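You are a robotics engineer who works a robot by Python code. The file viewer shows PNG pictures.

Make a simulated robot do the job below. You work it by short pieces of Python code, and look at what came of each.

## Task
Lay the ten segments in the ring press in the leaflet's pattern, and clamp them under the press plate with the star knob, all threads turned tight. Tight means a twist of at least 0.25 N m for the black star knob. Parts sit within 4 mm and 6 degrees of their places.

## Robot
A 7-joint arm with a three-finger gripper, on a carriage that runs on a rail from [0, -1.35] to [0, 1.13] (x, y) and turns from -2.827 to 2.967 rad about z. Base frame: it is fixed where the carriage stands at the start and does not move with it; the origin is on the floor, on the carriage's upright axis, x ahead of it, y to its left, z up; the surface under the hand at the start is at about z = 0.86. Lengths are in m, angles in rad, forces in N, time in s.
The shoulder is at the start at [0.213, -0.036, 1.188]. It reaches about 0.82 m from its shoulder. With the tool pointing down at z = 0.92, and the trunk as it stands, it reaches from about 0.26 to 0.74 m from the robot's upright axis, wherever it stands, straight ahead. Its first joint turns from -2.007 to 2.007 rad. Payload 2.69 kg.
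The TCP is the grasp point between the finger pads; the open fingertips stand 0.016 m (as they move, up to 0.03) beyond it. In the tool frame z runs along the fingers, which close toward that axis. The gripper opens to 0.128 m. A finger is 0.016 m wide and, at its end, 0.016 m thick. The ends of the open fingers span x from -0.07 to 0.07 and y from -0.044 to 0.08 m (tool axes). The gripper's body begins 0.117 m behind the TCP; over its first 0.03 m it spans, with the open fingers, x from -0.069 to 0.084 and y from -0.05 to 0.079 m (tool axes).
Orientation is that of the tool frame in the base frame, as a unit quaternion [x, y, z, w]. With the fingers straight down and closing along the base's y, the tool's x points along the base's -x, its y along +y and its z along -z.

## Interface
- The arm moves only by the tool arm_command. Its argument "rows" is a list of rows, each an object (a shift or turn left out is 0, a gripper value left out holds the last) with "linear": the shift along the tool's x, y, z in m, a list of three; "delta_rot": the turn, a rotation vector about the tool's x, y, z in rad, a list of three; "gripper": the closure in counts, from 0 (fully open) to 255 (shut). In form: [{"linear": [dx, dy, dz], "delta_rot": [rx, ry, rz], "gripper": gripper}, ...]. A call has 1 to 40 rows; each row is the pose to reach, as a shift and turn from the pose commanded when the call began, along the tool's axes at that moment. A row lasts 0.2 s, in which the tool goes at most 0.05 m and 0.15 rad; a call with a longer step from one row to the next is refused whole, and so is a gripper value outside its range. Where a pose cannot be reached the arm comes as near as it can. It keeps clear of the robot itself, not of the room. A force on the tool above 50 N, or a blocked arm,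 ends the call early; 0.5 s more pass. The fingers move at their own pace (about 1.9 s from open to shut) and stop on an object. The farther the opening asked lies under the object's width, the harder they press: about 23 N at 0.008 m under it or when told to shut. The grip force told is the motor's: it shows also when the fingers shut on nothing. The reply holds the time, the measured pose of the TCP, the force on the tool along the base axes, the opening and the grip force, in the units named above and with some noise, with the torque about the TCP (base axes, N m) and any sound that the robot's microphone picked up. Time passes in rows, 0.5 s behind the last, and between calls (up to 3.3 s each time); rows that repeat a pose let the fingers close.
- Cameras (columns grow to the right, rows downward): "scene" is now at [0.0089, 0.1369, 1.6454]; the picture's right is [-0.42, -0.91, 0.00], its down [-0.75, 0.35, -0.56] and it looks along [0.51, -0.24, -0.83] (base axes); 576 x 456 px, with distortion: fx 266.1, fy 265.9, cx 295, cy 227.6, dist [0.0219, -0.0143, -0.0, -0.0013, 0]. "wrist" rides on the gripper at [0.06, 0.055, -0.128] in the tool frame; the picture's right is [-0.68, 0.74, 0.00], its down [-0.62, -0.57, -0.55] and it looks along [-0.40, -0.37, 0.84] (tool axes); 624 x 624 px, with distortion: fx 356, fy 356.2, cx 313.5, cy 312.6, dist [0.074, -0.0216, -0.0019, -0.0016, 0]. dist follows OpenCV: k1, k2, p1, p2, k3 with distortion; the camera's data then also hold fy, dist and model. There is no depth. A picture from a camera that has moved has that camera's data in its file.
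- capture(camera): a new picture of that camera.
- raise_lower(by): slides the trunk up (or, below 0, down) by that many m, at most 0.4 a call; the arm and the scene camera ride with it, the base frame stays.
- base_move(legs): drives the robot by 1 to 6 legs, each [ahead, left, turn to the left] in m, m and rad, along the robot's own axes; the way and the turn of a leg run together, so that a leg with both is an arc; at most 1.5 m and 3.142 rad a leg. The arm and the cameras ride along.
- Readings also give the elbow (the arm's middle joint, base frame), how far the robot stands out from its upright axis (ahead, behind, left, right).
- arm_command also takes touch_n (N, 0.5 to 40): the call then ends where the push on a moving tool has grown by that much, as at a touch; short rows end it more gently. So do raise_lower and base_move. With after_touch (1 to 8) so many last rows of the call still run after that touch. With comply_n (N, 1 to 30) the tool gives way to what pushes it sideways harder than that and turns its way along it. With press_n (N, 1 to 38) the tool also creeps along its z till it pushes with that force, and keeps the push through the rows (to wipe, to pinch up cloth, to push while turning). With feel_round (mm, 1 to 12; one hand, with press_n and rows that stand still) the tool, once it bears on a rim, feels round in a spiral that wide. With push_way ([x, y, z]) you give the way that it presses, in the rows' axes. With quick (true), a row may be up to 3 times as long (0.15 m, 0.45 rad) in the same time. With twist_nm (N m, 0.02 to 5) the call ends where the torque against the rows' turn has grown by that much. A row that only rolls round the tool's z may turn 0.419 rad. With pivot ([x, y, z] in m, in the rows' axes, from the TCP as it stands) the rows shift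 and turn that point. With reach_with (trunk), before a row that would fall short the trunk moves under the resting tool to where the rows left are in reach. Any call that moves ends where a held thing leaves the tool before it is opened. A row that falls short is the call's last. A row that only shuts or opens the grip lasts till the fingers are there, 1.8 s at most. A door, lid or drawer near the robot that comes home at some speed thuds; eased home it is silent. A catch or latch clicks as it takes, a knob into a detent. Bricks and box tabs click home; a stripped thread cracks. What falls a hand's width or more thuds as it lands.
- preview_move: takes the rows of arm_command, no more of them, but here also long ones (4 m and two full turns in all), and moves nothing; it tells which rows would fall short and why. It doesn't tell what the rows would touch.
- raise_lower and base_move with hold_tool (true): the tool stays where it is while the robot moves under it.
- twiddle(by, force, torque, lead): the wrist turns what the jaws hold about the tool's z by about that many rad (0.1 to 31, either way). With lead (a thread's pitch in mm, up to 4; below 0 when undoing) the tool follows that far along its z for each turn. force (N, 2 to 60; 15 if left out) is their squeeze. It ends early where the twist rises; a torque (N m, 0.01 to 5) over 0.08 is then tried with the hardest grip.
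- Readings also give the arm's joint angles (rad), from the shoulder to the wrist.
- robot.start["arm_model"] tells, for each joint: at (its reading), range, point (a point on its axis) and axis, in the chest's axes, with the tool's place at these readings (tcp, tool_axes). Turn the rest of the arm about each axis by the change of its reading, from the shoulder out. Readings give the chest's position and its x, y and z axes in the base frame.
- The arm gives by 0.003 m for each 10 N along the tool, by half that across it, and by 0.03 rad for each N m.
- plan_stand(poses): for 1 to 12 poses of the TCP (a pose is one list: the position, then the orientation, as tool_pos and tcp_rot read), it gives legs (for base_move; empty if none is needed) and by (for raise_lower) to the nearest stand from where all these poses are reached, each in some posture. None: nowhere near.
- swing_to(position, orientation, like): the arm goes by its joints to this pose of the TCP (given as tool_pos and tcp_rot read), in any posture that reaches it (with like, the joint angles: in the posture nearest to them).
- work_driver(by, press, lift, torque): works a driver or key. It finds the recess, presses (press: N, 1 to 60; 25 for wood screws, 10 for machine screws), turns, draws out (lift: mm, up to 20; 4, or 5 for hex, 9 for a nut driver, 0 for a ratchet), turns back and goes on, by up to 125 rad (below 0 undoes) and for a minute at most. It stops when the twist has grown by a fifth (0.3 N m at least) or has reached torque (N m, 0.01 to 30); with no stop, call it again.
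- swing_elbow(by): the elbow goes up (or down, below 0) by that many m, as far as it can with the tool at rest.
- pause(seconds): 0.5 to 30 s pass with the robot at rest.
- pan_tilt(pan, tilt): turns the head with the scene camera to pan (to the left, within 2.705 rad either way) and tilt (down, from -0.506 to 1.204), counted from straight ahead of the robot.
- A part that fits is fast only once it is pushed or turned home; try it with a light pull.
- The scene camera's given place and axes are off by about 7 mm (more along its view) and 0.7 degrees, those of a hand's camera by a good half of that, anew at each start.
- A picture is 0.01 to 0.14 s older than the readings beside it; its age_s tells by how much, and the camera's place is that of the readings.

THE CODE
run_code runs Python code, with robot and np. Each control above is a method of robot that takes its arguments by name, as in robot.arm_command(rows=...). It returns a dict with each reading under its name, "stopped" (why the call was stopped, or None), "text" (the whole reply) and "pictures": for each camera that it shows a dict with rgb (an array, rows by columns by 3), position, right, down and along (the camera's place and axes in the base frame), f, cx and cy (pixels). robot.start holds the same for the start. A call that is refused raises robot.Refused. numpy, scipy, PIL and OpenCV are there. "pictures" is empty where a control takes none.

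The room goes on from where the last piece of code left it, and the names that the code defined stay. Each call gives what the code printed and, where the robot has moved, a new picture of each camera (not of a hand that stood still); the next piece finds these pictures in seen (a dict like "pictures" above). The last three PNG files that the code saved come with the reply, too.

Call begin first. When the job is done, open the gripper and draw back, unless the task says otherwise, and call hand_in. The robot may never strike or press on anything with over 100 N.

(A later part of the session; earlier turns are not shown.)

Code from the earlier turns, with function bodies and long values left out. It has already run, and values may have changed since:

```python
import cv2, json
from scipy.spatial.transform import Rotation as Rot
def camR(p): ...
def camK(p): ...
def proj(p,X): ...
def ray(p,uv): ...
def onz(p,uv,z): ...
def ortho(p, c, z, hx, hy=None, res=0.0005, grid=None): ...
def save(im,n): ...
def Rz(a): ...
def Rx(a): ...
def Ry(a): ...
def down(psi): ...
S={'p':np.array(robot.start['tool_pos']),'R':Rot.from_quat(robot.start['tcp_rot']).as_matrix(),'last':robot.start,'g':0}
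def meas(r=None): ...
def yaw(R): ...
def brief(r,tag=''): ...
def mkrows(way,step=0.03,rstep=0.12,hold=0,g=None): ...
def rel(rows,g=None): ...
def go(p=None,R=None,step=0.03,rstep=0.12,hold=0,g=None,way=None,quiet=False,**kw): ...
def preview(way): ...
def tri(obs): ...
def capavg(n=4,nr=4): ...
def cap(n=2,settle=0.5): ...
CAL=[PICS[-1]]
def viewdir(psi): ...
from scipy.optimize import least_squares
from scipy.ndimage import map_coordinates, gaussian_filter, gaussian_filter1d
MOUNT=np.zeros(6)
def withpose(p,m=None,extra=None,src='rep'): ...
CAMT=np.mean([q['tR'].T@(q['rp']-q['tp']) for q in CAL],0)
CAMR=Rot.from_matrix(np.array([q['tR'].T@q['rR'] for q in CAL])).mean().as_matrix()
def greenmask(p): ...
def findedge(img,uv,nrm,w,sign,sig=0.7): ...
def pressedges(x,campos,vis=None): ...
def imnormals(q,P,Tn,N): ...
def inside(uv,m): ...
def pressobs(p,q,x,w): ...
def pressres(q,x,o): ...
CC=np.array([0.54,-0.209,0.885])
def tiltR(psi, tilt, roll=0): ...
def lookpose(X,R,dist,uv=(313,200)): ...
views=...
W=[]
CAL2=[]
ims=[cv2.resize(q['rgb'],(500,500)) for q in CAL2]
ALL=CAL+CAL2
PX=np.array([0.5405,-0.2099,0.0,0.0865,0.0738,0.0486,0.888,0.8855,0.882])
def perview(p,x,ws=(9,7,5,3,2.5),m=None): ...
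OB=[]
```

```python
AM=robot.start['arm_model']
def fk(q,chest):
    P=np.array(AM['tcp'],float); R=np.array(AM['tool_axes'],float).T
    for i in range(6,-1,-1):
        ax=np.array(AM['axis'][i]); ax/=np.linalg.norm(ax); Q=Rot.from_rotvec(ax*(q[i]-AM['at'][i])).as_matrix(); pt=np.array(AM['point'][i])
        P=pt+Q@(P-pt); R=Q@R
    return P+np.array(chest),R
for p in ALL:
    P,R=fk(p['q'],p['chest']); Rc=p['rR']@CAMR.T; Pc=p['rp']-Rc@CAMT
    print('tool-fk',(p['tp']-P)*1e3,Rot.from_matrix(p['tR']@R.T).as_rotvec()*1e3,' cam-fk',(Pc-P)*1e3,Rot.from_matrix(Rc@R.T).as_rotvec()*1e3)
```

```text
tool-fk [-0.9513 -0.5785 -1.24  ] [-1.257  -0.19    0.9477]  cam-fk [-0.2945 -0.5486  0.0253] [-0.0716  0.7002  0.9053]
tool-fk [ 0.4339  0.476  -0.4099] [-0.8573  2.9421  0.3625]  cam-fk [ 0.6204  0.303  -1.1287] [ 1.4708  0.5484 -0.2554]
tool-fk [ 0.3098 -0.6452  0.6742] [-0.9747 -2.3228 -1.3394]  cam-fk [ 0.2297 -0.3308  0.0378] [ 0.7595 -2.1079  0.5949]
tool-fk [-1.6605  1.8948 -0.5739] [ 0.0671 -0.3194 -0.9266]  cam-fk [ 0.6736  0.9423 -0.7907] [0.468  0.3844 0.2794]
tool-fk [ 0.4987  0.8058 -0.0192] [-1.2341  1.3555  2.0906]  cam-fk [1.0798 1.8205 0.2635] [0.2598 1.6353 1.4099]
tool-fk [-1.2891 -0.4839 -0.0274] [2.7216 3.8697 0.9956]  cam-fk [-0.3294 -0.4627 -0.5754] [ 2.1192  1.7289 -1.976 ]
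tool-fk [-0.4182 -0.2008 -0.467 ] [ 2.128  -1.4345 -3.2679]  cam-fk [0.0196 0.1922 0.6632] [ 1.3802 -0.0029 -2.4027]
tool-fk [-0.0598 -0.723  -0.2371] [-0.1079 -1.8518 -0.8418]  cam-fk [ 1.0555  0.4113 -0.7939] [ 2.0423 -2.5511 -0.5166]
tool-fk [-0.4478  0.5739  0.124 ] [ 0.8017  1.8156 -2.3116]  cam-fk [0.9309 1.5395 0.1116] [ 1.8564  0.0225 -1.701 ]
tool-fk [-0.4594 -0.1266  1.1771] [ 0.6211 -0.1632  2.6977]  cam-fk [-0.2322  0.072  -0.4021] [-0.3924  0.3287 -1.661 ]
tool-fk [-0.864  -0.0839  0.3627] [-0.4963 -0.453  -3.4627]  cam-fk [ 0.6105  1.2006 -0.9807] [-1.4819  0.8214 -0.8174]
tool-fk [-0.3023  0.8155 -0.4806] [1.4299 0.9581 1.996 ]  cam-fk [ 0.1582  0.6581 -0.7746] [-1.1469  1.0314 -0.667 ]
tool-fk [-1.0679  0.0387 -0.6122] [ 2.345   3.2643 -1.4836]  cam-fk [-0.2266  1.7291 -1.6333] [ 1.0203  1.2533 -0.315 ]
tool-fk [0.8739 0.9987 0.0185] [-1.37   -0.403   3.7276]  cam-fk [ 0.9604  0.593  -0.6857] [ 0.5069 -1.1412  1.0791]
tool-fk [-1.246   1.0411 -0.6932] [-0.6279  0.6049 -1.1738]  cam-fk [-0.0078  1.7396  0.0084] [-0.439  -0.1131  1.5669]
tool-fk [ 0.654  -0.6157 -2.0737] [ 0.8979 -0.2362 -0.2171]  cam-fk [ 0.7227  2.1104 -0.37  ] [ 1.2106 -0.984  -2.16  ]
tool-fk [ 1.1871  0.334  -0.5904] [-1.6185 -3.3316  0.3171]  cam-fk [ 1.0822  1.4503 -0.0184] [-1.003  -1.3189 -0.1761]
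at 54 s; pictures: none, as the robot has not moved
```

```python
from scipy.sparse import lil_matrix
CAMT=np.mean([q['tR'].T@(q['rp']-q['tp']) for q in ALL],0); CAMR=Rot.from_matrix(np.array([q['tR'].T@q['rR'] for q in ALL])).mean().as_matrix()
print(CAMT,CAMR)
FKO=np.mean([0.5*(p['tp']+p['rp']-p['rR']@CAMR.T@CAMT)-fk(p['q'],p['chest'])[0] for p in ALL],0); print(FKO)
def sources(p):
    P,R=fk(p['q'],p['chest']); U,_,V=np.linalg.svd(p['rR']@CAMR.T); Rc=U@V; Pc=p['rp']-Rc@CAMT
    U,_,V=np.linalg.svd(R)
    return [(p['tp'],p['tR']),(Pc,Rc),(P+FKO,U@V)]
WTS=np.array([1,1,1.])
def toolpose(p):
    s=sources(p); w=WTS/WTS.sum()
    return sum(wi*a[0] for wi,a in zip(w,s)),Rot.from_matrix(np.array([a[1] for a in s])).mean(weights=w).as_matrix()
INTR=np.zeros(3)
def view(p,m=None,e=None,intr=None):
    m=MOUNT if m is None else m; intr=INTR if intr is None else intr
    if 'T' not in p: p['T']=toolpose(p)
    P,R=p['T']
    if e is None: e=p.get('e')
    if e is not None: P=P+e[:3]; R=Rot.from_rotvec(e[3:6]).as_matrix()@R
    q=dict(p); q['TP'],q['TR']=P,R
    q['position']=P+R@(CAMT+m[:3]); q['right'],q['down'],q['along']=(R@CAMR@Rot.from_rotvec(m[3:6]).as_matrix()).T
    q['f']=356.0+intr[0]; q['fy']=356.2+intr[0]; q['cx']=313.5+intr[1]; q['cy']=312.6+intr[2]
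    return q
def bundle(pi,v0=None):
    n=len(ALL)
    def f(v):
        m,x,intr=v[:6],v[6:15],v[15:18]*1e3; out=[m[:3]/0.004,m[3:]/0.008,intr/pi]
        for i,(p,o) in enumerate(zip(ALL,OB)):
            e=v[18+6*i:24+6*i]
            r=pressres(view(p,m,e,intr),x,o)/0.5
            out+=[r/np.sqrt(1+np.abs(r)/2),e[:3]/0.0005,e[3:]/0.0012]
        return np.concatenate(out)
    if v0 is None: v0=np.r_[np.zeros(6),PX,np.zeros(3+6*n)]
    s=least_squares(f,v0,x_scale=1e-3,max_nfev=15)
    sd=np.sqrt(np.diag(np.linalg.inv(s.jac.T@s.jac)))
    print('cost',s.cost,'mount',s.x[:6]*1e3,sd[:6]*1e3,'\npress',s.x[6:15],sd[6:15]*1e3,'\nintr',s.x[15:18]*1e3,sd[15:18]*1e3)
    E=s.x[18:].reshape(-1,6); print('e sd',E.std(0)*1e3)
    for k in range(3):
        D=[]
        for p,e in zip(ALL,E):
            q=view(p,s.x[:6],e); a,b=sources(p)[k]; D.append(np.r_[a-q['TP'],Rot.from_matrix(b@q['TR'].T).as_rotvec()])
        print(k,np.std(D,0)*1e3)
    return s.x
v1=bundle(0.01); v2=bundle(2.0,v1)
print(v2[18:].reshape(-1,6)*1e3)
```

```text
[ 0.0591  0.0547 -0.129 ] [[-0.6761 -0.616  -0.4042]
 [ 0.7368 -0.5657 -0.3702]
 [-0.0006 -0.5481  0.8364]]
[ 0.      0.0005 -0.0003]
cost 298.36433811865277 mount [-0.1056  3.1363 -9.2339  7.6996 -6.0466 -2.1414] [0.3317 0.3362 0.811  0.8722 1.4272 1.7821] 
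press [ 0.5403 -0.2101  0.0016  0.0883  0.0752  0.0498  0.8864  0.8842  0.8806] [0.1393 0.1388 2.2157 0.1822 0.1551 0.1033 0.6317 0.634  0.6331] 
intr [ 0.0002 -0.0007 -0.0003] [0.01 0.01 0.01]
e sd [0.2956 0.2472 0.2736 0.492  0.2937 0.1684]
0 [0.5957 0.5784 0.5737 0.8376 1.0565 1.3146]
1 [0.4664 0.6004 0.569  0.8178 0.6171 0.8716]
2 [0.368  0.3445 0.3622 0.9358 0.9767 0.8485]
cost 296.39212777538125 mount [-0.1886  3.1552 -9.281   8.6859 -7.085  -2.5729] [0.404  0.4021 1.009  1.5366 1.5323 1.8054] 
press [ 0.5403 -0.2101  0.0018  0.0883  0.0752  0.0498  0.8864  0.8842  0.8806] [0.1404 0.1389 2.2199 0.1865 0.1594 0.1071 0.6385 0.6348 0.6368] 
intr [ 0.0946 -0.3759 -0.3013] [0.8718 0.2159 0.5176]
e sd [0.3021 0.2419 0.2553 0.4715 0.2568 0.1711]
0 [0.5962 0.5702 0.5641 0.8052 1.0435 1.3104]
1 [0.4736 0.6022 0.5672 0.8275 0.5919 0.8735]
2 [0.3739 0.3438 0.3392 0.924  0.9751 0.8546]
[[ 0.1869  0.4497 -0.2371  0.4137  0.233   0.0175]
 [-0.6105 -0.3065  0.0037 -0.0551  0.488  -0.1399]
 [-0.0336  0.3172 -0.166  -0.1768 -0.1438 -0.3339]
 [ 0.2774 -0.0599  0.2057 -0.1884 -0.1707  0.2174]
 [-0.2747  0.0041  0.1118  0.2491  0.4517  0.0594]
 [ 0.1981  0.1927  0.0865  0.0885  0.1047 -0.1544]
 [ 0.6276 -0.0958  0.1065 -0.2358 -0.1726  0.2158]
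 [-0.3558  0.0422  0.2407 -0.0052  0.5826 -0.174 ]
 [-0.0648 -0.1199 -0.4476 -0.1239  0.1598  0.0655]
 [ 0.1654  0.4099  0.0037  0.2183 -0.1907  0.1399]
 [-0.415  -0.3824 -0.3375 -0.4716  0.3325  0.2165]
 [ 0.1033 -0.0331  0.3441 -0.0475 -0.215   0.059 ]
 [ 0.0934 -0.0236  0.2426  1.0014 -0.2247 -0.1367]
 [-0.3537 -0.2824  0.2005 -1.2365  0.1127 -0.1402]
 [ 0.2365 -0.3324  0.2086 -0.8324  0.1861  0.3065]
 [ 0.0794  0.0776 -0.0029  0.0128  0.0274 -0.0577]
 [ 0.1425  0.141  -0.563   0.0619  0.276  -0.0738]]
at 54 s; pictures: none, as the robot has not moved
```

```python
MOUNT=v1[:6].copy(); PX=v1[6:15].copy()
for p,e in zip(ALL,v1[18:].reshape(-1,6)): p['e']=e
r=go([0.53,-0.18,1.06],down(42.7)); print(r['joint angles'])
r=robot.swing_elbow(by=0.25); S['last']=r; print(r['text'])
```

```text
t=56 p [ 0.5294 -0.1788  1.0604] yaw 42.7 z [ 0.004  0.001 -1.   ] F [0.5, 0.3, -0.5] T [0.03, 0.01, -0.03] w 0.1279 ff 0.1 stop: None
    ["joints allow a turn about the tool's z of: [4.538, -1.745]"]
[1.843, -1.791, 1.304, 0.113, -0.738, 2.135, -1.536]
t: 58.1
tool_pos: [0.5289, -0.1784, 1.0608]
tcp_rot: [-0.364, 0.931, 0.0, 0.002]
wrist_force: [-0.2, -0.4, -0.1]
torque: [0.0, 0.01, -0.02]
grip_width: 0.1279
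finger_force: 0.0
joint angles: [1.841, -1.789, 1.302, 0.115, -0.738, 2.136, -1.536]
elbow: [0.3025, -0.1666, 1.2732]
out of reach, approached as far as the arm can: row 1
trunk travel left (down, up): [-0.845, 0.145]
robot x, y, heading: [-0.0014, 0.003, -0.006]
stands out: [0.616, 0.218, 1.34, 1.56]
chest position: [-0.0005, 0.0009, 1.2273]
chest axes: [[1.0, 0.0, 0.0], [0.0, 1.0, 0.0], [0.0, 0.0, 1.0]]
head pan, tilt: [-0.433, 0.974]
at 58 s; pictures: scene, wrist
```

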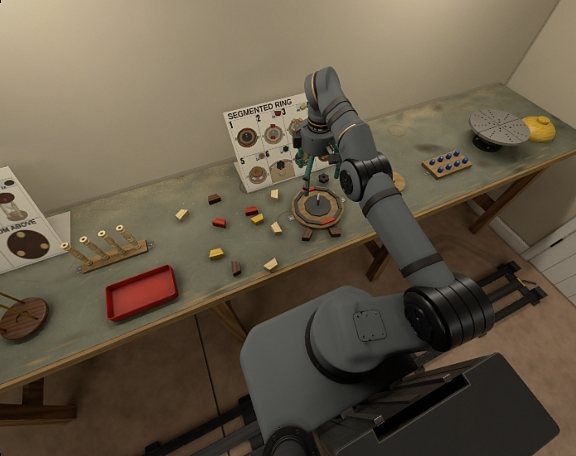

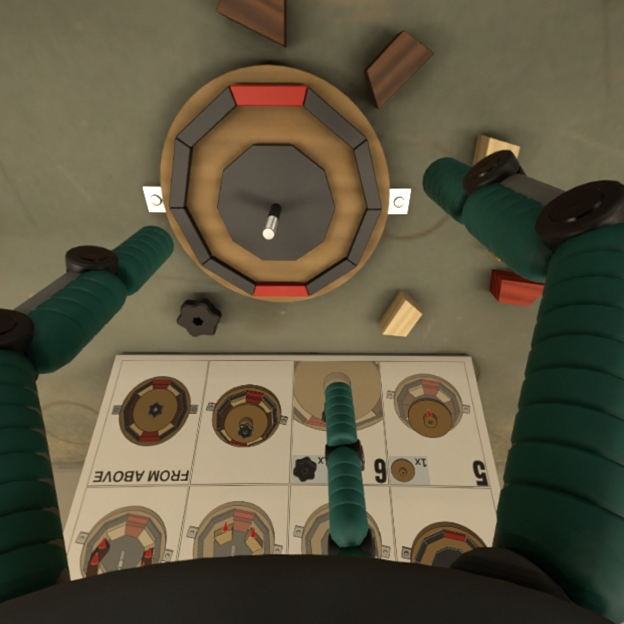

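```python
q0=np.array(S['last']['joint angles']); ch=S['last']['chest position']
RNG=np.array(AM['range'])
def ik(P,R,qref,ch,w=0.002):
    def f(q):
        a,b=fk(q,ch); return np.r_[a-P,0.3*Rot.from_matrix(b@R.T).as_rotvec(),w*(q-qref)]
    s=least_squares(f,np.clip(qref,RNG[:,0]+1e-3,RNG[:,1]-1e-3),bounds=(RNG[:,0],RNG[:,1])); return s.x,np.linalg.norm(s.fun[:6])
Pt=np.array([0.50,-0.15,1.10])
q1,err=ik(Pt,down(42.7),np.array([0.4,-0.1,0.4,1.7,-0.3,1.1,-1.4]),ch); print(q1,err)
for t in np.linspace(0,1,6): a,b=fk(q0+(q1-q0)*t,ch); print(a,b[:,2])
```

```text
[ 0.3951 -0.0981  0.2482  1.9922 -0.2833  1.0541 -1.3255] 1.1996029383339247e-05
[ 0.5286 -0.1769  1.0601] [ 0.0018 -0.0001 -1.    ]
[ 0.5589 -0.2139  1.0814] [-0.0196 -0.0251 -0.9995]
[ 0.5731 -0.2295  1.0973] [-0.0289 -0.0327 -0.999 ]
[ 0.5687 -0.223   1.1062] [-0.0276 -0.0275 -0.9992]
[ 0.5444 -0.1956  1.1073] [-0.0174 -0.0147 -0.9997]
[ 0.5  -0.15  1.1 ] [-0.  0. -1.]
at 58 s; pictures: none, as the robot has not moved
```

```python
def quat(R): return Rot.from_matrix(R).as_quat().tolist()
def swing(P,R,like):
    r=robot.swing_to(position=list(map(float,P)),orientation=quat(R),like=list(map(float,like))); S['last']=r; S['p'],S['R']=np.array(P,float),R; brief(r); print(r['joint angles'],r['chest position']); return r
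swing(Pt,down(42.7),q1)
def grip(g,hold=3,quiet=False):
    r=robot.arm_command(rows=[{'gripper':g}]+[{'gripper':g}]*hold); S['last']=r; S['g']=g
    if not quiet: brief(r,'grip %d'%g)
    return r
GP=[]
for g in (0,60,120,150,170,190,210,230,255):
    r=grip(g,quiet=True); p=cap(); p['g']=g; GP.append(p); print(g,r['grip_width'],r['finger_force'],r['t'],r['wrist_force'])
ims=[cv2.resize(q['rgb'],(560,560)) for q in GP]
save(np.vstack([np.hstack(ims[i:i+3]) for i in(0,3,6)]),'cal.png')
```

```text
t=62 p [ 0.5005 -0.1494  1.0995] yaw 42.8 z [-0.    -0.004 -1.   ] F [0.8, -0.1, 0.2] T [0.02, -0.03, 0.03] w 0.1279 ff 0.0 stop: None
[0.414, -0.131, 0.246, 2.0, -0.284, 1.045, -1.306] [-0.0005, 0.0007, 1.2277]
0 0.1279 0.0 62.4 [-0.2, 0.0, 0.1]
60 0.098 0.0 64.3 [-0.4, -1.2, -0.8]
120 0.0679 0.1 66.2 [0.1, 0.0, 0.0]
150 0.0527 0.0 67.9 [-0.5, -0.8, 0.0]
170 0.0428 0.0 69.7 [0.9, 0.0, -0.5]
190 0.0327 0.0 71.5 [0.0, 0.1, -0.5]
210 0.0228 0.0 73.2 [0.2, 0.0, -0.3]
230 0.0129 0.0 74.9 [0.5, 0.0, -0.9]
255 0.0022 23.3 76.6 [-0.4, 0.0, 0.5]
at 77 s; pictures: scene, wrist, cal.png
```

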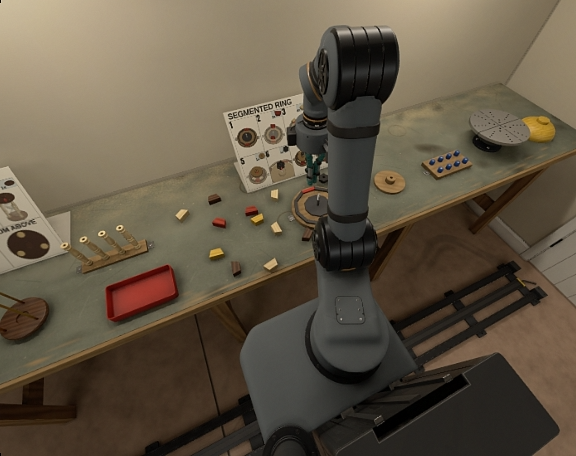

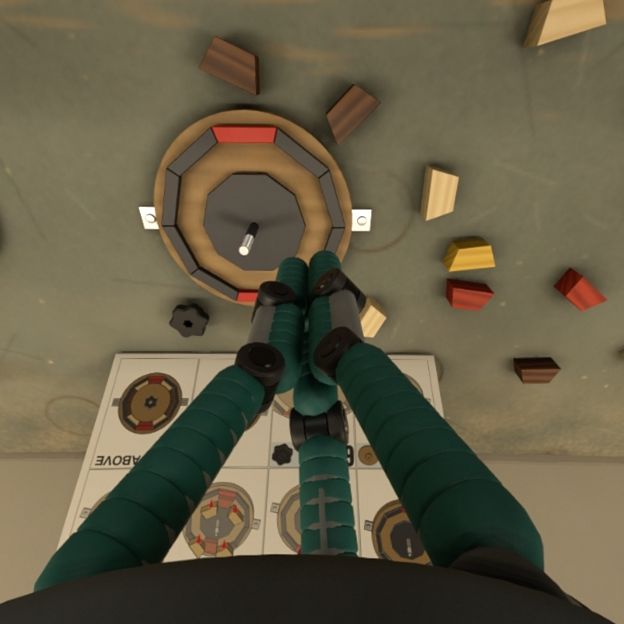

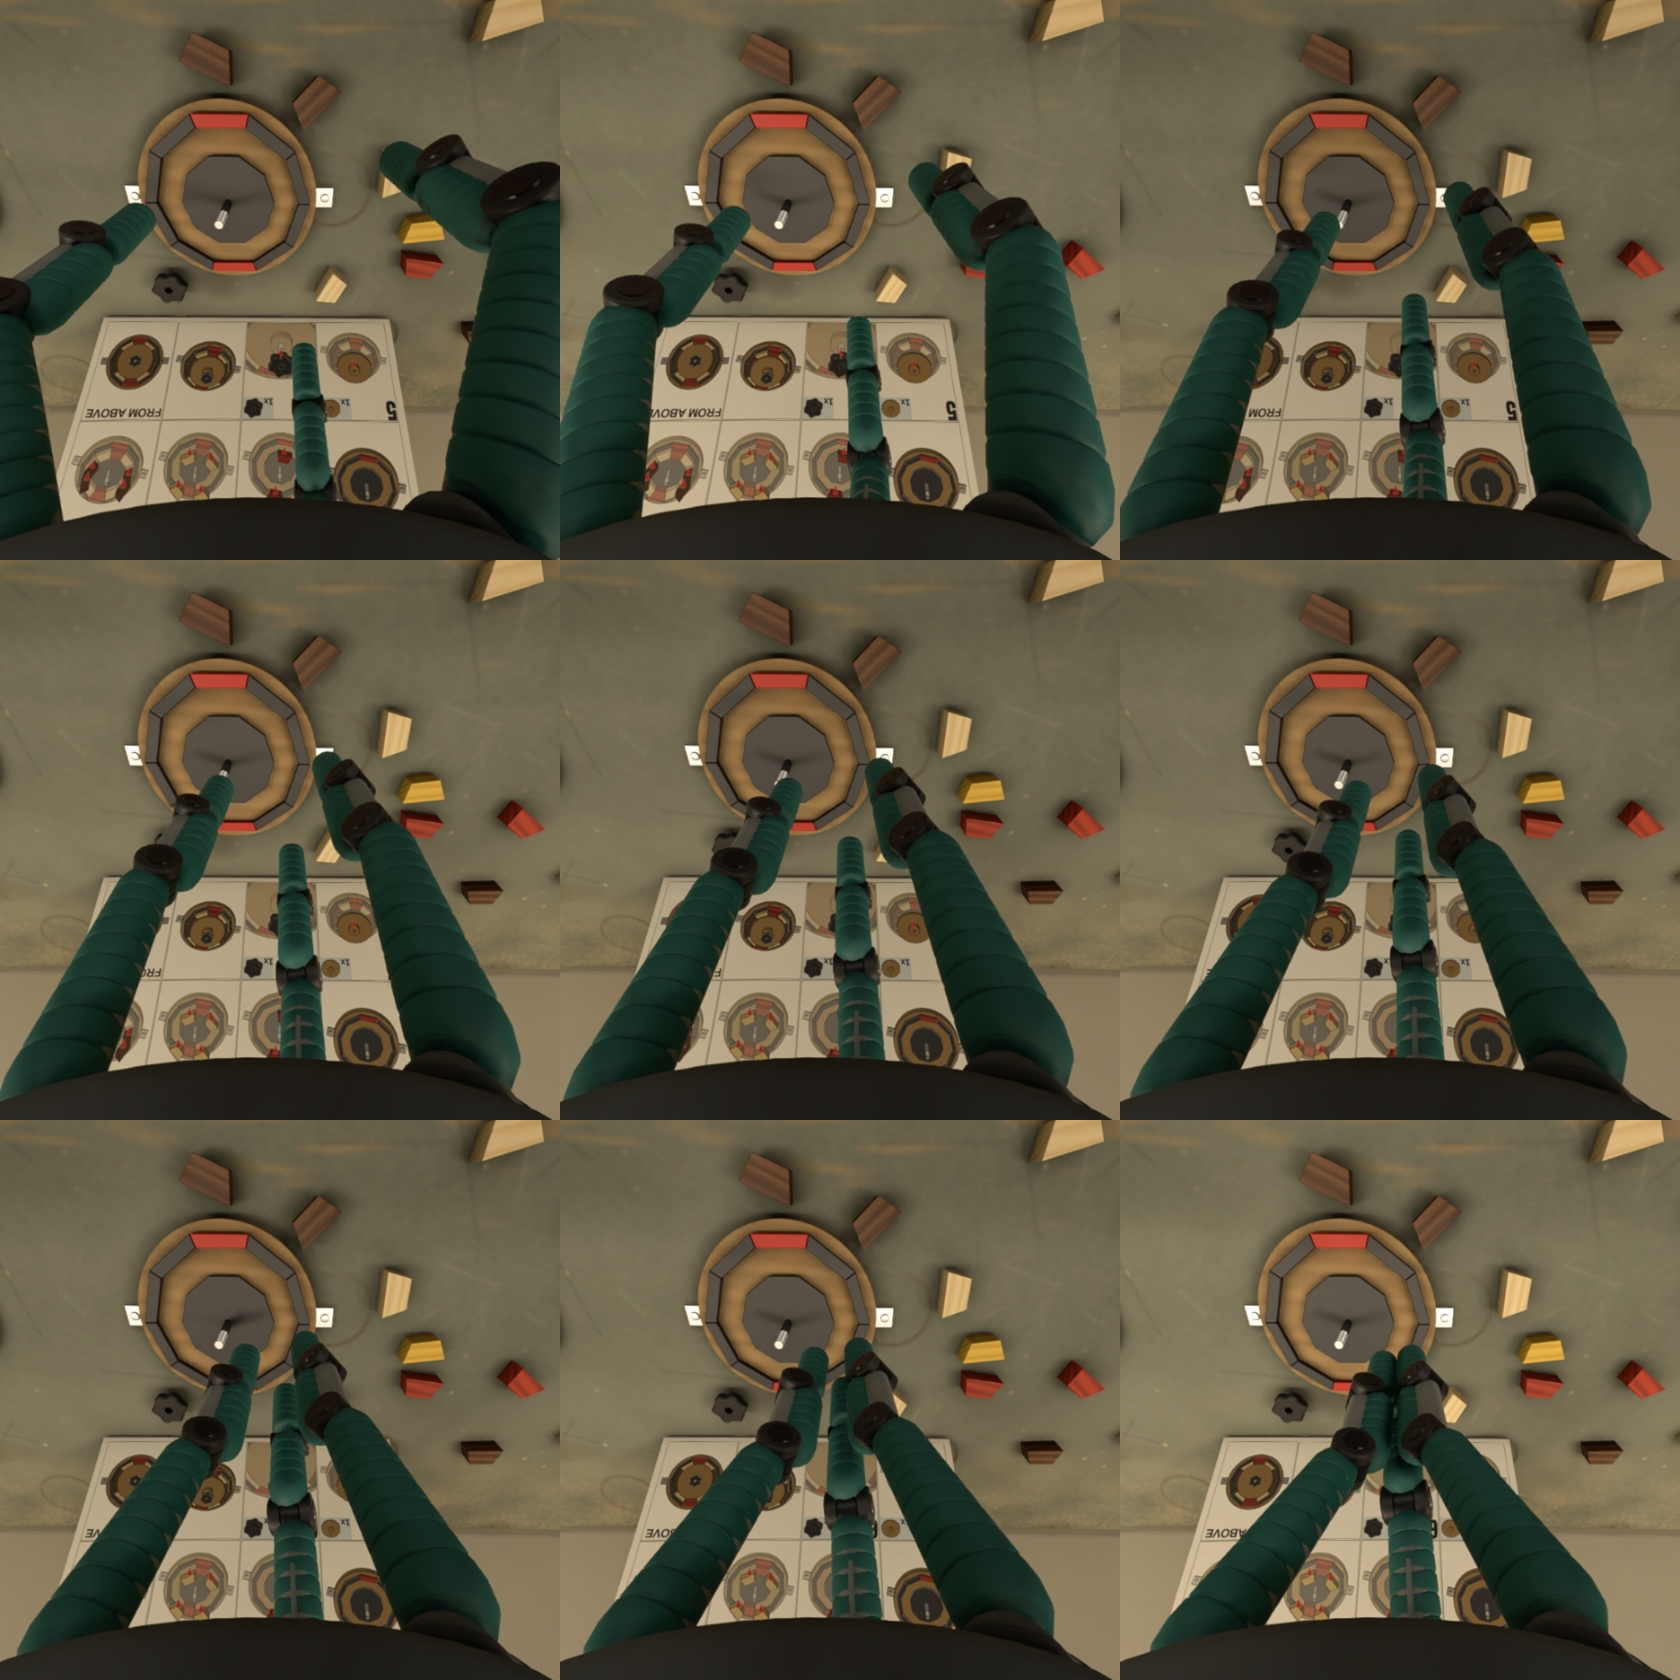

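```python
grip(0)
def safego(P,R,**kw):
    t=preview([(P,R)])
    if not t.startswith('every row is in reach'): print('NOT MOVED:',t); raise RuntimeError(t)
    return go(P,R,**kw)
SV=[]
for P,psi in [([0.56,0.04,1.04],42.7),([0.60,0.12,1.04],100),([0.50,0.12,1.04],60),([0.48,0.06,1.04],-47),([0.58,0.06,1.04],-110)]:
    r=safego(P,down(psi)); print(r['joint angles']); SV.append(cap())
ims=[q['rgb'] for q in SV]+[SV[0]['rgb']*0]
save(np.vstack([np.hstack(ims[i:i+3]) for i in(0,3)]),'cal.png')
```

```text
grip 0 t=80 p [ 0.5008 -0.1494  1.0996] yaw 42.7 z [-0.003 -0.003 -1.   ] F [-0.1, 0.0, -0.5] T [-0.03, -0.02, -0.03] w 0.1279 ff 0.2 stop: None
    ['mean force: [0.07, 0.0, -0.07]', "joints allow a turn about the tool's z of: [4.712, -1.745]"]
 t=82 p [0.5596 0.0407 1.0422] yaw 42.7 z [-0.    -0.004 -1.   ] F [0.3, 0.0, 0.4] T [0.0, -0.01, 0.01] w 0.1279 ff 0.1 stop: None
    ["joints allow a turn about the tool's z of: [4.189, -2.269]"]
[0.061, -0.209, 0.478, 1.916, -0.234, 0.873, -0.822]
 t=84 p [0.6001 0.1199 1.0397] yaw 100.0 z [ 0.    -0.006 -1.   ] F [-0.5, -0.7, 0.1] T [0.0, -0.03, -0.01] w 0.1279 ff 0.0 stop: None
    ["joints allow a turn about the tool's z of: [5.061, -1.222]"]
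[0.04, -0.363, 0.639, 1.606, -0.288, 1.049, -1.703]
 t=86 p [0.4986 0.1192 1.0397] yaw 59.8 z [-0.001  0.002 -1.   ] F [-0.4, -0.2, 0.4] T [-0.01, 0.03, 0.0] w 0.1279 ff 0.1 stop: None
    ["joints allow a turn about the tool's z of: [4.189, -2.269]"]
[-0.017, -0.374, 0.368, 2.117, -0.195, 0.763, -0.852]
 t=90 p [0.4788 0.0599 1.0404] yaw -47.3 z [-0.     0.004 -1.   ] F [0.7, -0.1, -0.7] T [0.01, -0.02, 0.02] w 0.1279 ff 0.1 stop: None
    ["joints allow a turn about the tool's z of: [2.443, -4.014]"]
[-0.169, 0.049, 0.267, 2.295, -0.166, 0.67, 0.768]
 t=94 p [0.5796 0.0598 1.0402] yaw -110.1 z [ 0.002 -0.003 -1.   ] F [-0.1, 0.6, -1.1] T [0.02, -0.02, -0.01] w 0.1279 ff 0.1 stop: None
    ["joints allow a turn about the tool's z of: [1.396, -4.887]"]
[-0.288, 0.243, 0.538, 1.801, -0.253, 0.934, 1.723]
at 94 s; pictures: scene, wrist, cal.png
```

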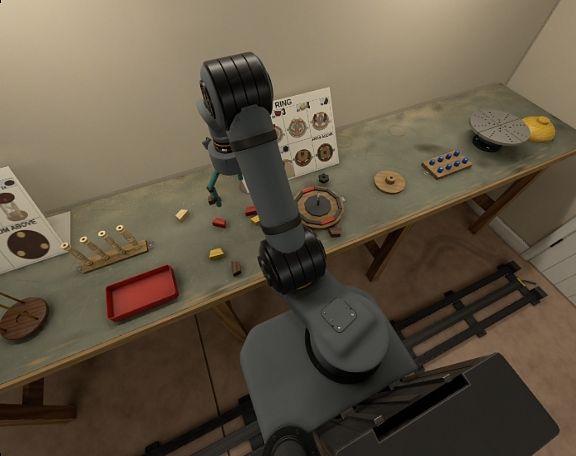

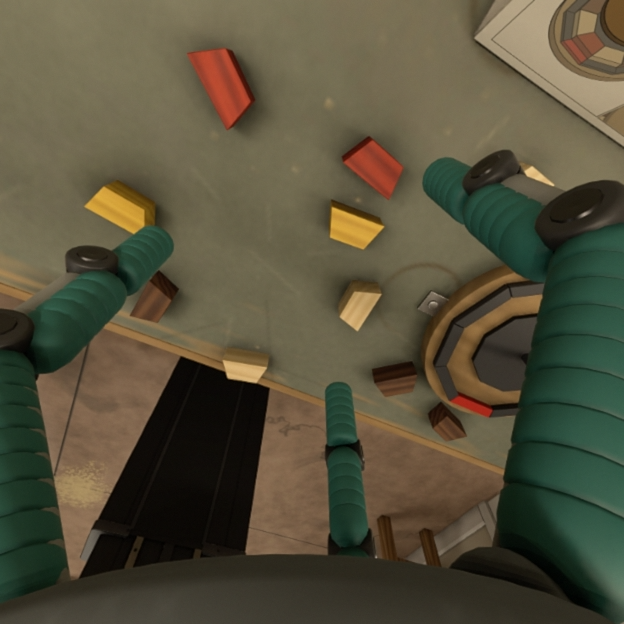

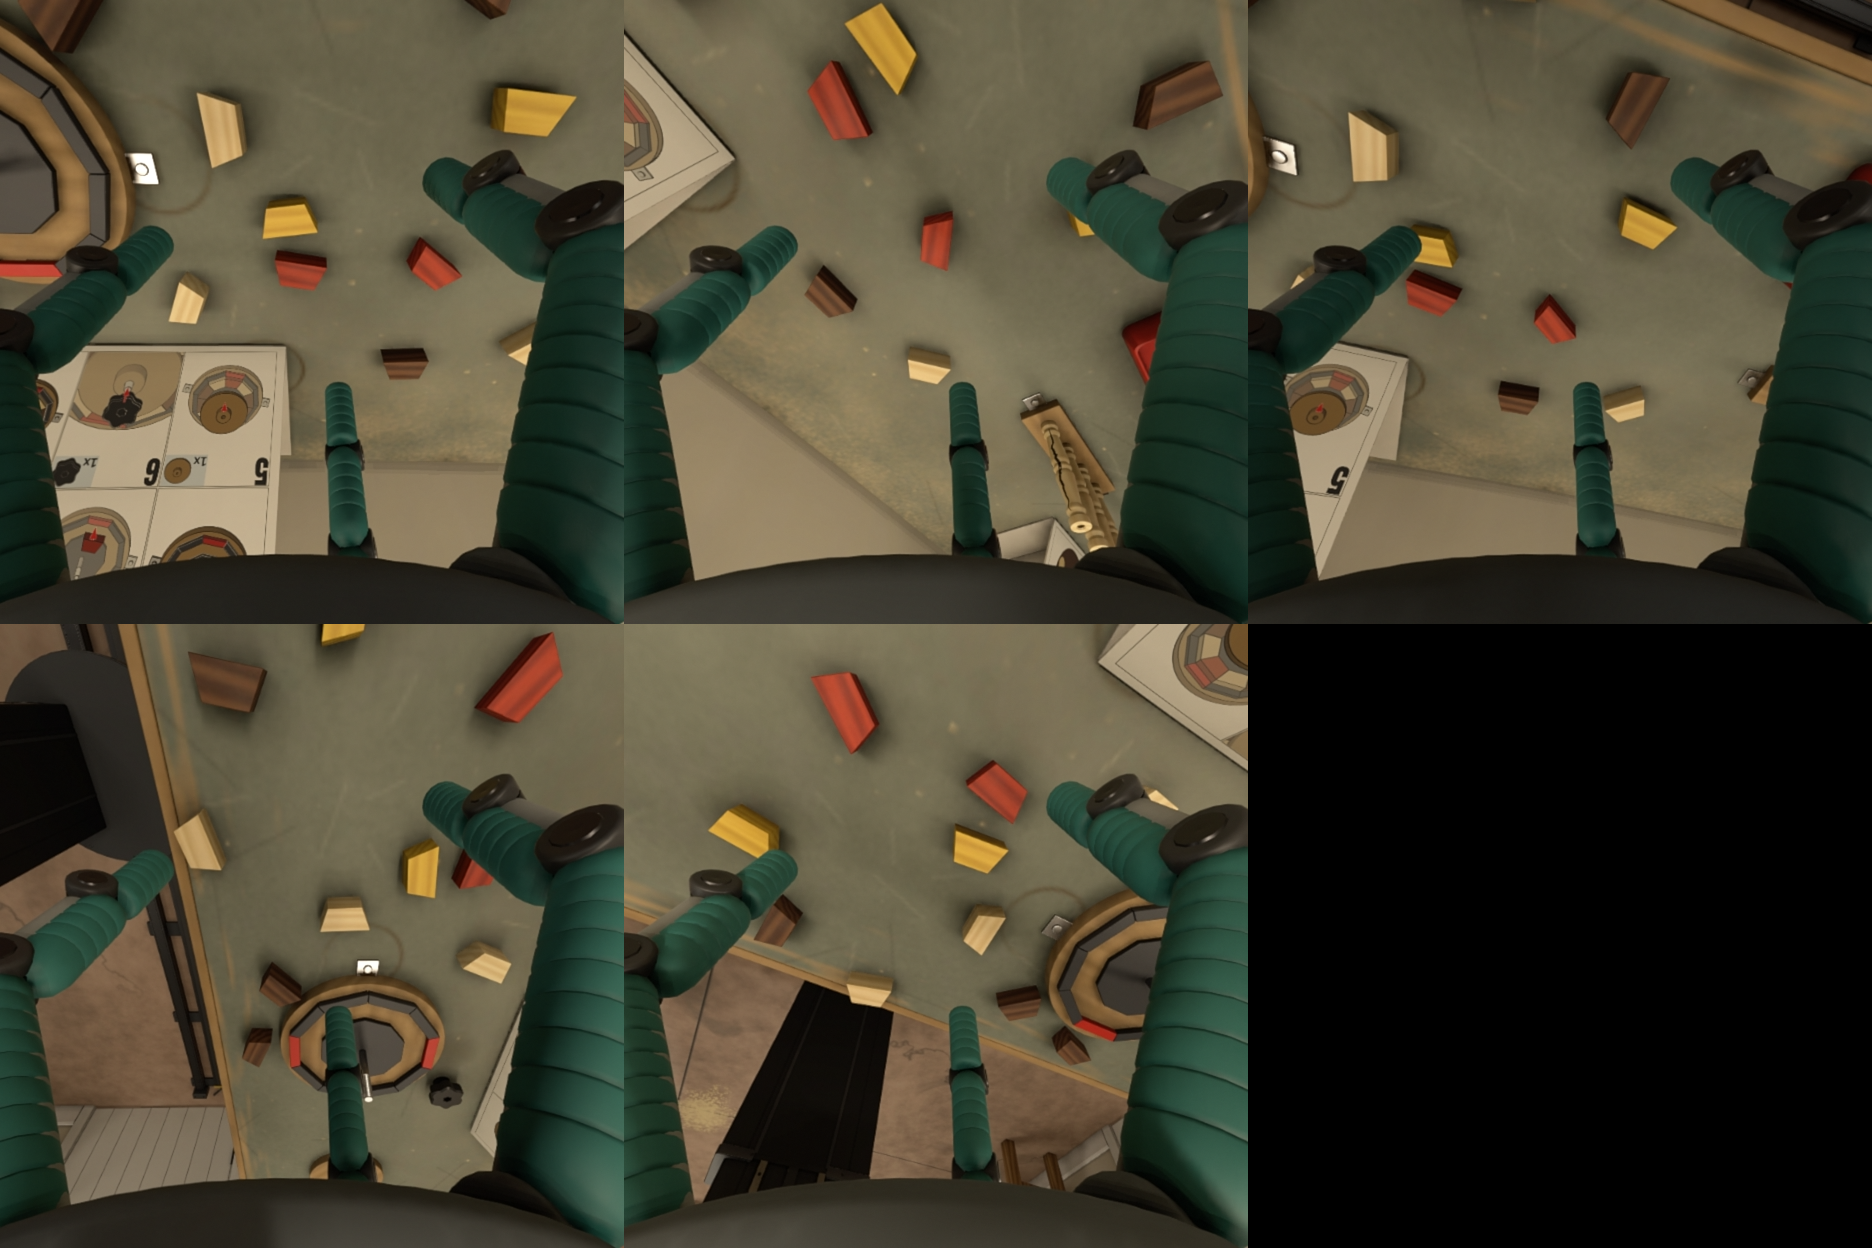

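```python
SEG={'M1':(0.655,-0.085,-113),'M2':(0.513,-0.033,-88),'M3':(0.393,0.038,13),'M4':(0.715,0.255,-135),'R1':(0.618,0.140,145),'R2':(0.628,0.021,172),'D1':(0.449,-0.12,40),'D2':(0.418,-0.217,-20),'D3':(0.433,0.143,80),'D4':(0.737,0.128,180),'Y1':(0.577,0.012,8),'Y2':(0.510,0.188,175)}
DIM=np.array([0.024,0.0163,0.024,0.020])  # half outer, half inner, width, height
def segverts(pose,dim=None):
    # pose: x,y,ztop,angle(rad),tiltx,tilty
    lo,li,W,H=DIM if dim is None else dim
    v=np.array([[W/2,-lo,0],[W/2,lo,0],[-W/2,li,0],[-W/2,-li,0]]); v=np.vstack([v,v-[0,0,H]])
    R=Rz(np.degrees(pose[3]))
    if len(pose)>4: R=Rot.from_rotvec([pose[4],pose[5],0]).as_matrix()@R
    return v@R.T+np.asarray(pose[:3])
def segedgelist(V,cam,bottom=True):
    fac=[]
    for i in range(4):
        a,b=V[i],V[(i+1)%4]; n=np.cross(b-a,V[i]-V[i+4]); fac.append(np.dot(cam-a,n)/np.linalg.norm(n)/np.linalg.norm(cam-a))
    E=[]
    for i in range(4):
        j=(i+1)%4
        if fac[i]<0.01: E.append((i,j,'sil'))
        elif fac[i]>0.13:
            E.append((i,j,'in'))
            if bottom: E.append((i+4,j+4,'bot'))
        if (fac[i]>0)!=(fac[j]>0) and max(fac[i],fac[j])>0.25: E.append((j,j+4,'vert'))
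    return E
def segpts(V,E):
    P=[];T=[];K=[]
    for i,j,k in E:
        fr=np.linspace(0.15,0.85,8 if k!='vert' and (i%4)%2==0 else 4)
        P.append(V[i]+fr[:,None]*(V[j]-V[i])); T.append(np.tile((V[j]-V[i])/np.linalg.norm(V[j]-V[i]),(len(fr),1))); K+=[k]*len(fr)
    return np.vstack(P),np.vstack(T),np.array(K)
def findedge3(img,uv,nrm,w,sig=0.7):
    ts=np.arange(-w-1.5,w+1.51,0.25)
    P=uv[:,None,:]+ts[None,:,None]*nrm[:,None,:]; tan=np.stack([-nrm[:,1],nrm[:,0]],1)
    G=0
    for c in range(3):
        v=np.mean([map_coordinates(img[...,c],[(P+k*tan[:,None,:])[...,1],(P+k*tan[:,None,:])[...,0]],order=1,mode='nearest') for k in(-1,0,1)],0)
        G=G+(gaussian_filter1d(v,sig*4,axis=1,order=1,mode='nearest')*4)**2
    g=np.sqrt(G); g[:,:5]=-1e9; g[:,-5:]=-1e9
    i=g.argmax(1); k=np.arange(len(i)); a,b,c=g[k,i-1],g[k,i],g[k,i+1]
    ok=(a>-1e8)&(c>-1e8); d=np.where(ok,0.5*(a-c)/np.minimum(a-2*b+c,-1e-9),0)
    return ts[i]+d*0.25,np.where(ok,b,0)
def prep(p):
    if 'fl' not in p:
        p['fl']=p['rgb'].astype(np.float32); m=greenmask(p)
        if p['w']>0.12: m=m|OPENMASK
        p['gm']=m
    return p
OPENMASK=np.zeros((624,624),np.uint8)
for poly in ([(0,624),(0,305),(60,265),(66,243),(118,242),(150,222),(178,235),(172,262),(130,298),(125,318),(45,378),(72,575)],[(420,170),(440,153),(466,160),(495,146),(520,155),(528,172),(560,182),(624,176),(624,624),(492,624),(500,450),(528,285),(490,262),(420,195)],[(322,378),(356,378),(380,550),(322,556)],[(0,595),(300,548),(624,570),(624,624),(0,624)]):
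    cv2.fillPoly(OPENMASK,[np.array(poly,np.int32)],1)
OPENMASK=OPENMASK>0
def segobs(q,pose,w,dim=None,bottom=True,kinds=None):
    V=segverts(pose,dim); E=segedgelist(V,q['position'],bottom)
    if kinds: E=[e for e in E if e[2] in kinds]
    P,T,K=segpts(V,E)
    uv=proj(q,P); t=proj(q,P+1e-4*T)-uv; t/=np.linalg.norm(t,axis=1,keepdims=True)+1e-12; n=np.stack([-t[:,1],t[:,0]],1)
    d,g=findedge3(q['fl'],uv,n,w); ok=(g>5)&inside(uv,q['gm'])
    return uv+d[:,None]*n,n,ok,E,K,g
def segres(q,pose,o,dim=None):
    uv,n,ok,E,K,g=o; P=segpts(segverts(pose,dim),E)[0]
    return ((proj(q,P)-uv)*n).sum(1)[ok]
def visible(q,pose,maxd=0.42):
    V=segverts(pose); uv=proj(q,V); return inside(uv,q['gm']).all() and np.linalg.norm(q['position']-V[0])<maxd
def gradmag(p):
    if 'gmag' not in p:
        f=cv2.GaussianBlur(p['fl'],(0,0),1.3); p['gx']=cv2.Sobel(f,-1,1,0)/8; p['gy']=cv2.Sobel(f,-1,0,1)/8; p['gmag']=1
def coarse(qs,pose,rng=0.012,st=0.0015,angs=(-12,-8,-4,0,4,8,12)):
    best=(-1,None); D=np.array([(a,b,0) for a in np.arange(-rng,rng+1e-6,st) for b in np.arange(-rng,rng+1e-6,st)])
    for da in angs:
        ps=np.array(pose,float); ps[3]+=np.radians(da); sc=0
        for q in qs:
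            gradmag(q); V=segverts(ps); P,T,K=segpts(V,segedgelist(V,q['position']))
            uv0=proj(q,P); t=proj(q,P+1e-4*T)-uv0; t/=np.linalg.norm(t,axis=1,keepdims=True)+1e-12; n=np.stack([-t[:,1],t[:,0]],1)
            uv=np.clip(np.round(proj(q,P[None]+D[:,None])).astype(int),0,623)
            g=q['gx'][uv[...,1],uv[...,0]]*n[None,:,0:1]+q['gy'][uv[...,1],uv[...,0]]*n[None,:,1:2]
            sc=sc+np.sqrt(np.linalg.norm(g,axis=2)).mean(1)
        i=np.argmax(sc)
        if sc[i]>best[0]: ps[:3]+=D[i]; best=(sc[i],ps)
    return best[1]
def fitseg(qs,pose,free=(0,1,2,3),ws=(3,2,1.5),dim=None,**kw):
    pose=np.array(pose,float); free=list(free)
    for w in ws:
        ob=[segobs(q,pose,w,dim,**kw) for q in qs]
        def f(v):
            ps=pose.copy(); ps[free]=v; return np.concatenate([segres(q,ps,o,dim) for q,o in zip(qs,ob)]+[(v-pose[free])*10])
        s=least_squares(f,pose[free],loss='soft_l1',f_scale=0.4,x_scale=1e-3); pose[free]=s.x
    return pose,ob,s
def drawseg(qs,poses,size=260,half=45,dim=None,cols=6):
    out=[]
    for q,pose in zip(qs,poses):
        V=segverts(pose,dim); uv=proj(q,V); c=uv.mean(0); k=size/(2*half)
        M=np.array([[k,0,size/2-k*c[0]],[0,k,size/2-k*c[1]]]); im=cv2.warpAffine(q['rgb'],M,(size,size),flags=cv2.INTER_CUBIC); u=uv*k+M[:,2]
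        for i,j,kk in segedgelist(V,q['position']): cv2.line(im,tuple(np.round(u[i]*16).astype(int).tolist()),tuple(np.round(u[j]*16).astype(int).tolist()),(0,255,255),1,cv2.LINE_AA,4)
        out.append(im)
    cols=min(cols,len(out))
    while len(out)%cols: out.append(out[0]*0)
    return np.vstack([np.hstack(out[i:i+cols]) for i in range(0,len(out),cols)])
VQ=[view(prep(p)) for p in ALL+SV+GP[-2:-1]]
POSE={}; show=[]
for k,(x,y,a) in SEG.items():
    ps=np.array([x,y,0.885,np.radians(a)]); qs=[q for q in VQ if visible(q,ps,0.5 if k in('M4','D4') else 0.42)]
    ps=coarse(qs,ps); ps,ob,s=fitseg(qs,ps); POSE[k]=ps
    print(k,len(qs),ps[:3],np.degrees(ps[3]).round(1),np.median(np.abs(s.fun)).round(2))
    qs.sort(key=lambda q:np.linalg.norm(q['position']-ps[:3])); show+=[(q,ps) for q in (qs+qs)[:2]]
save(drawseg([a for a,b in show],[b for a,b in show],size=300,half=55),'o1.png')
```

```text
M1 12 [ 0.66   -0.0815  0.8841] -113.5 0.42
M2 14 [ 0.51   -0.0262  0.8841] -86.8 0.44
M3 2 [0.3817 0.043  0.8843] 13.5 0.4
M4 1 [0.7101 0.2671 0.8855] -138.9 0.2
R1 5 [0.621  0.1497 0.8836] 142.9 0.49
R2 4 [0.6257 0.0277 0.8856] 170.8 0.47
D1 10 [ 0.4418 -0.119   0.8841] 42.9 0.33
D2 8 [ 0.4103 -0.2155  0.8848] -21.4 0.39
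D3 4 [0.4219 0.1508 0.8839] 80.8 0.41
D4 4 [0.7397 0.1399 0.8844] 182.3 0.34
Y1 8 [0.5754 0.0192 0.884 ] 7.3 0.44
Y2 2 [0.5002 0.1952 0.8841] 173.3 0.54
at 94 s; pictures: o1.png
```

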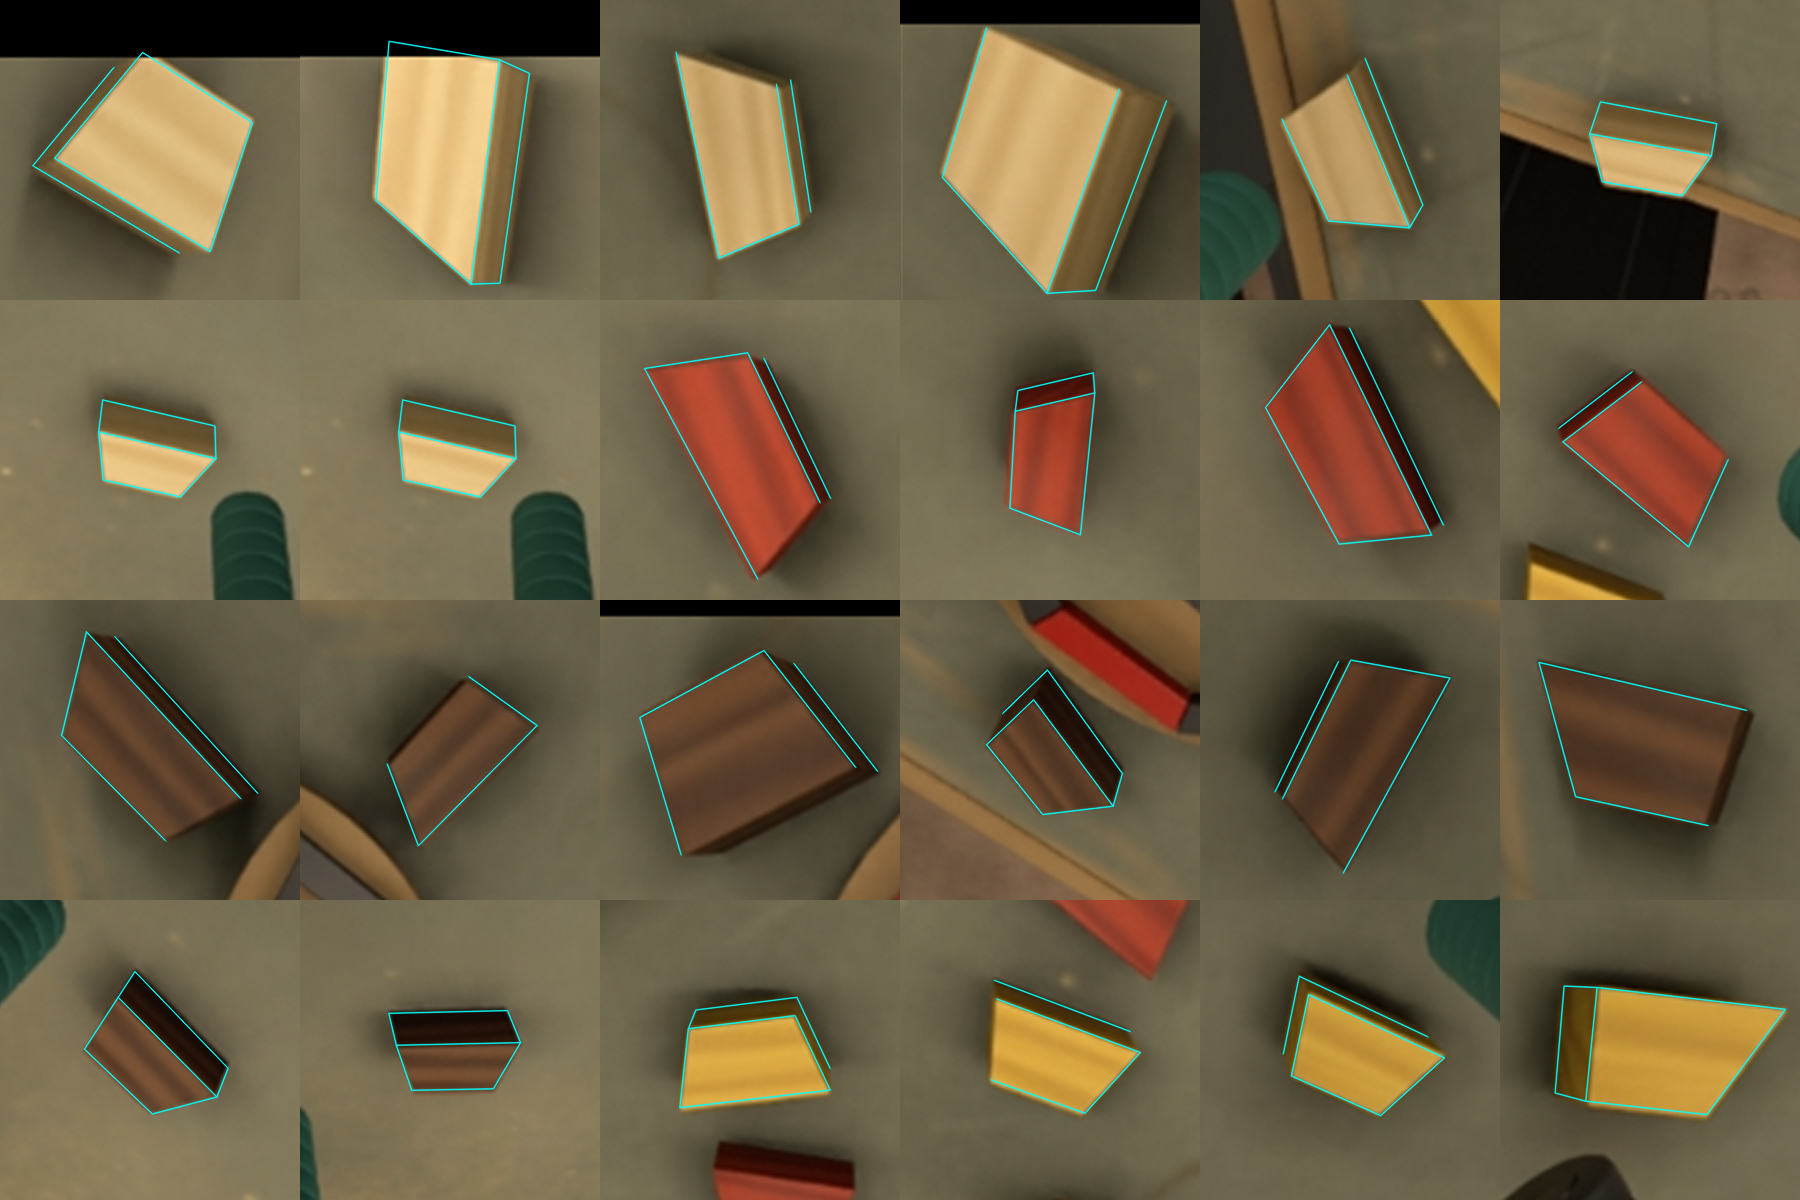

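```python
for k in ('M1','M2','R1','R2','D1','D2','D3','Y1'):
    ps=POSE[k].copy(); qs=[q for q in VQ if visible(q,ps,0.40) and (proj(q,segverts(ps))>25).all()]
    dim=DIM.copy(); dim[3]=0.0215; off=np.zeros((len(qs),2))
    for w in(2.5,2,1.5):
        ob=[segobs(q,ps+[*o,0,0],w,dim) for q,o in zip(qs,off)]
        def f(v):
            o=v[8:].reshape(-1,2); return np.concatenate([segres(q,v[:4]+[*oo,0,0],b,v[4:8]) for q,b,oo in zip(qs,ob,o)]+[v[8:]*1500])
        s=least_squares(f,np.r_[ps,dim,off.ravel()],loss='soft_l1',f_scale=0.4,x_scale=1e-3); ps=s.x[:4]; dim=s.x[4:8]; off=s.x[8:].reshape(-1,2)
    print(k,len(qs),ps[:3],np.degrees(ps[3]).round(1),dim*1e3,np.median(np.abs(s.fun)).round(2),off.std(0)*1e3)
```

```text
M1 7 [ 0.6601 -0.0815  0.8846] -113.7 [23.7947 15.9117 24.8522 22.8816] 0.07 [0.3001 0.0715]
M2 10 [ 0.51   -0.026   0.8842] -87.0 [23.8615 15.8957 24.8532 23.2092] 0.09 [0.2923 0.1995]
R1 4 [0.6209 0.1495 0.8851] 142.1 [23.8255 15.7311 24.5207 23.4098] 0.08 [0.457  0.3741]
R2 4 [0.6261 0.0276 0.8842] 170.8 [23.7266 15.9117 24.7977 23.4143] 0.09 [0.4383 0.3292]
D1 8 [ 0.4421 -0.1193  0.885 ] 42.9 [23.8389 15.8853 24.4761 23.3852] 0.15 [0.1104 0.2341]
D2 8 [ 0.4098 -0.2156  0.8847] -21.2 [23.7592 15.858  24.9264 23.0575] 0.11 [0.1279 0.3399]
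D3 3 [0.4213 0.1512 0.8825] 81.0 [24.0022 15.9067 24.9481 23.6013] 0.11 [0.3095 0.2163]
Y1 4 [0.5751 0.0193 0.884 ] 7.2 [23.9108 15.9925 24.8208 21.8713] 0.15 [0.4372 0.1106]
at 94 s; pictures: none, as the robot has not moved
```

```python
DIM=np.array([0.0238,0.0159,0.0247,0.0234])
def tp():
    r=S['last']; return np.array(r['tool_pos'])
def now():
    p=cap(n=1); q=view(p); return q['TP'],q['TR']
safego([0.53,0.10,1.0],down(-47)); grip(178)
safego([0.53,0.10,0.905],down(-47))
a,b=now(); print('fused',a,Rot.from_matrix(b@S['R'].T).as_rotvec())
r=go([0.53,0.10,0.880],step=0.001,touch_n=3); print(r['text'])
a,b=now(); print('fused',a,S['last']['mean force'])
```

```text
t=96 p [0.53   0.0995 1.0011] yaw -46.8 z [ 0.001 -0.003 -1.   ] F [-0.1, -0.4, -0.9] T [-0.01, -0.03, -0.02] w 0.1279 ff 0.1 stop: None
    ["joints allow a turn about the tool's z of: [2.443, -4.014]"]
grip 178 t=98 p [0.5295 0.1001 0.9984] yaw -46.8 z [-0.001 -0.002 -1.   ] F [-0.4, 0.5, 0.2] T [0.01, -0.01, 0.01] w 0.0385 ff 0.0 stop: None
    ['mean force: [0.09, -0.01, -0.02]', "joints allow a turn about the tool's z of: [2.443, -4.014]"]
 t=100 p [0.5301 0.0987 0.9053] yaw -46.9 z [ 0.    -0.004 -1.   ] F [-0.6, 0.2, 0.5] T [-0.03, -0.03, 0.02] w 0.0385 ff 0.1 stop: None
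    ["joints allow a turn about the tool's z of: [2.269, -4.014]"]
fused [0.5299 0.0996 0.9052] [-0.003   0.0003  0.0013]
!! t=104 p [0.5301 0.0993 0.8904] yaw -46.9 z [-0.001 -0.002 -1.   ] F [0.8, -0.5, 0.2] T [0.01, -0.01, 0.02] w 0.0385 ff 0.1 stop: stopped in row 18: the force on the tool changed by as much as was asked; the commanded pose now lies on the row's line, as far along as the tool got
    ["joints allow a turn about the tool's z of: [2.269, -4.189]", "stopped in row 18: the force on the tool changed by as much as was asked; the commanded pose now lies on the row's line, as far along as the tool got"]
t: 104.2
tool_pos: [0.5301, 0.0993, 0.8904]
tcp_rot: [0.398, 0.917, -0.001, 0.0]
wrist_force: [0.8, -0.5, 0.2]
torque: [0.01, -0.01, 0.02]
grip_width: 0.0385
finger_force: 0.1
joint angles: [-0.26, 0.072, 0.855, 2.073, -0.073, 0.246, 0.955]
elbow: [0.4466, 0.0843, 1.3902]
joints allow a turn about the tool's z of: [2.269, -4.189]
trunk travel left (down, up): [-0.845, 0.145]
robot x, y, heading: [-0.0014, 0.003, -0.006]
stands out: [0.602, 0.219, 1.34, 1.56]
chest position: [-0.001, 0.0004, 1.2283]
chest axes: [[1.0, 0.0, 0.0001], [0.0, 1.0, 0.0], [-0.0001, 0.0, 1.0]]
head pan, tilt: [-0.433, 0.974]
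stopped in row 18: the force on the tool changed by as much as was asked; the commanded pose now lies on the row's line, as far along as the tool got
fused [0.5297 0.1005 0.8902] [-0.3, 0.26, -0.06]
at 105 s; pictures: scene, wrist
```

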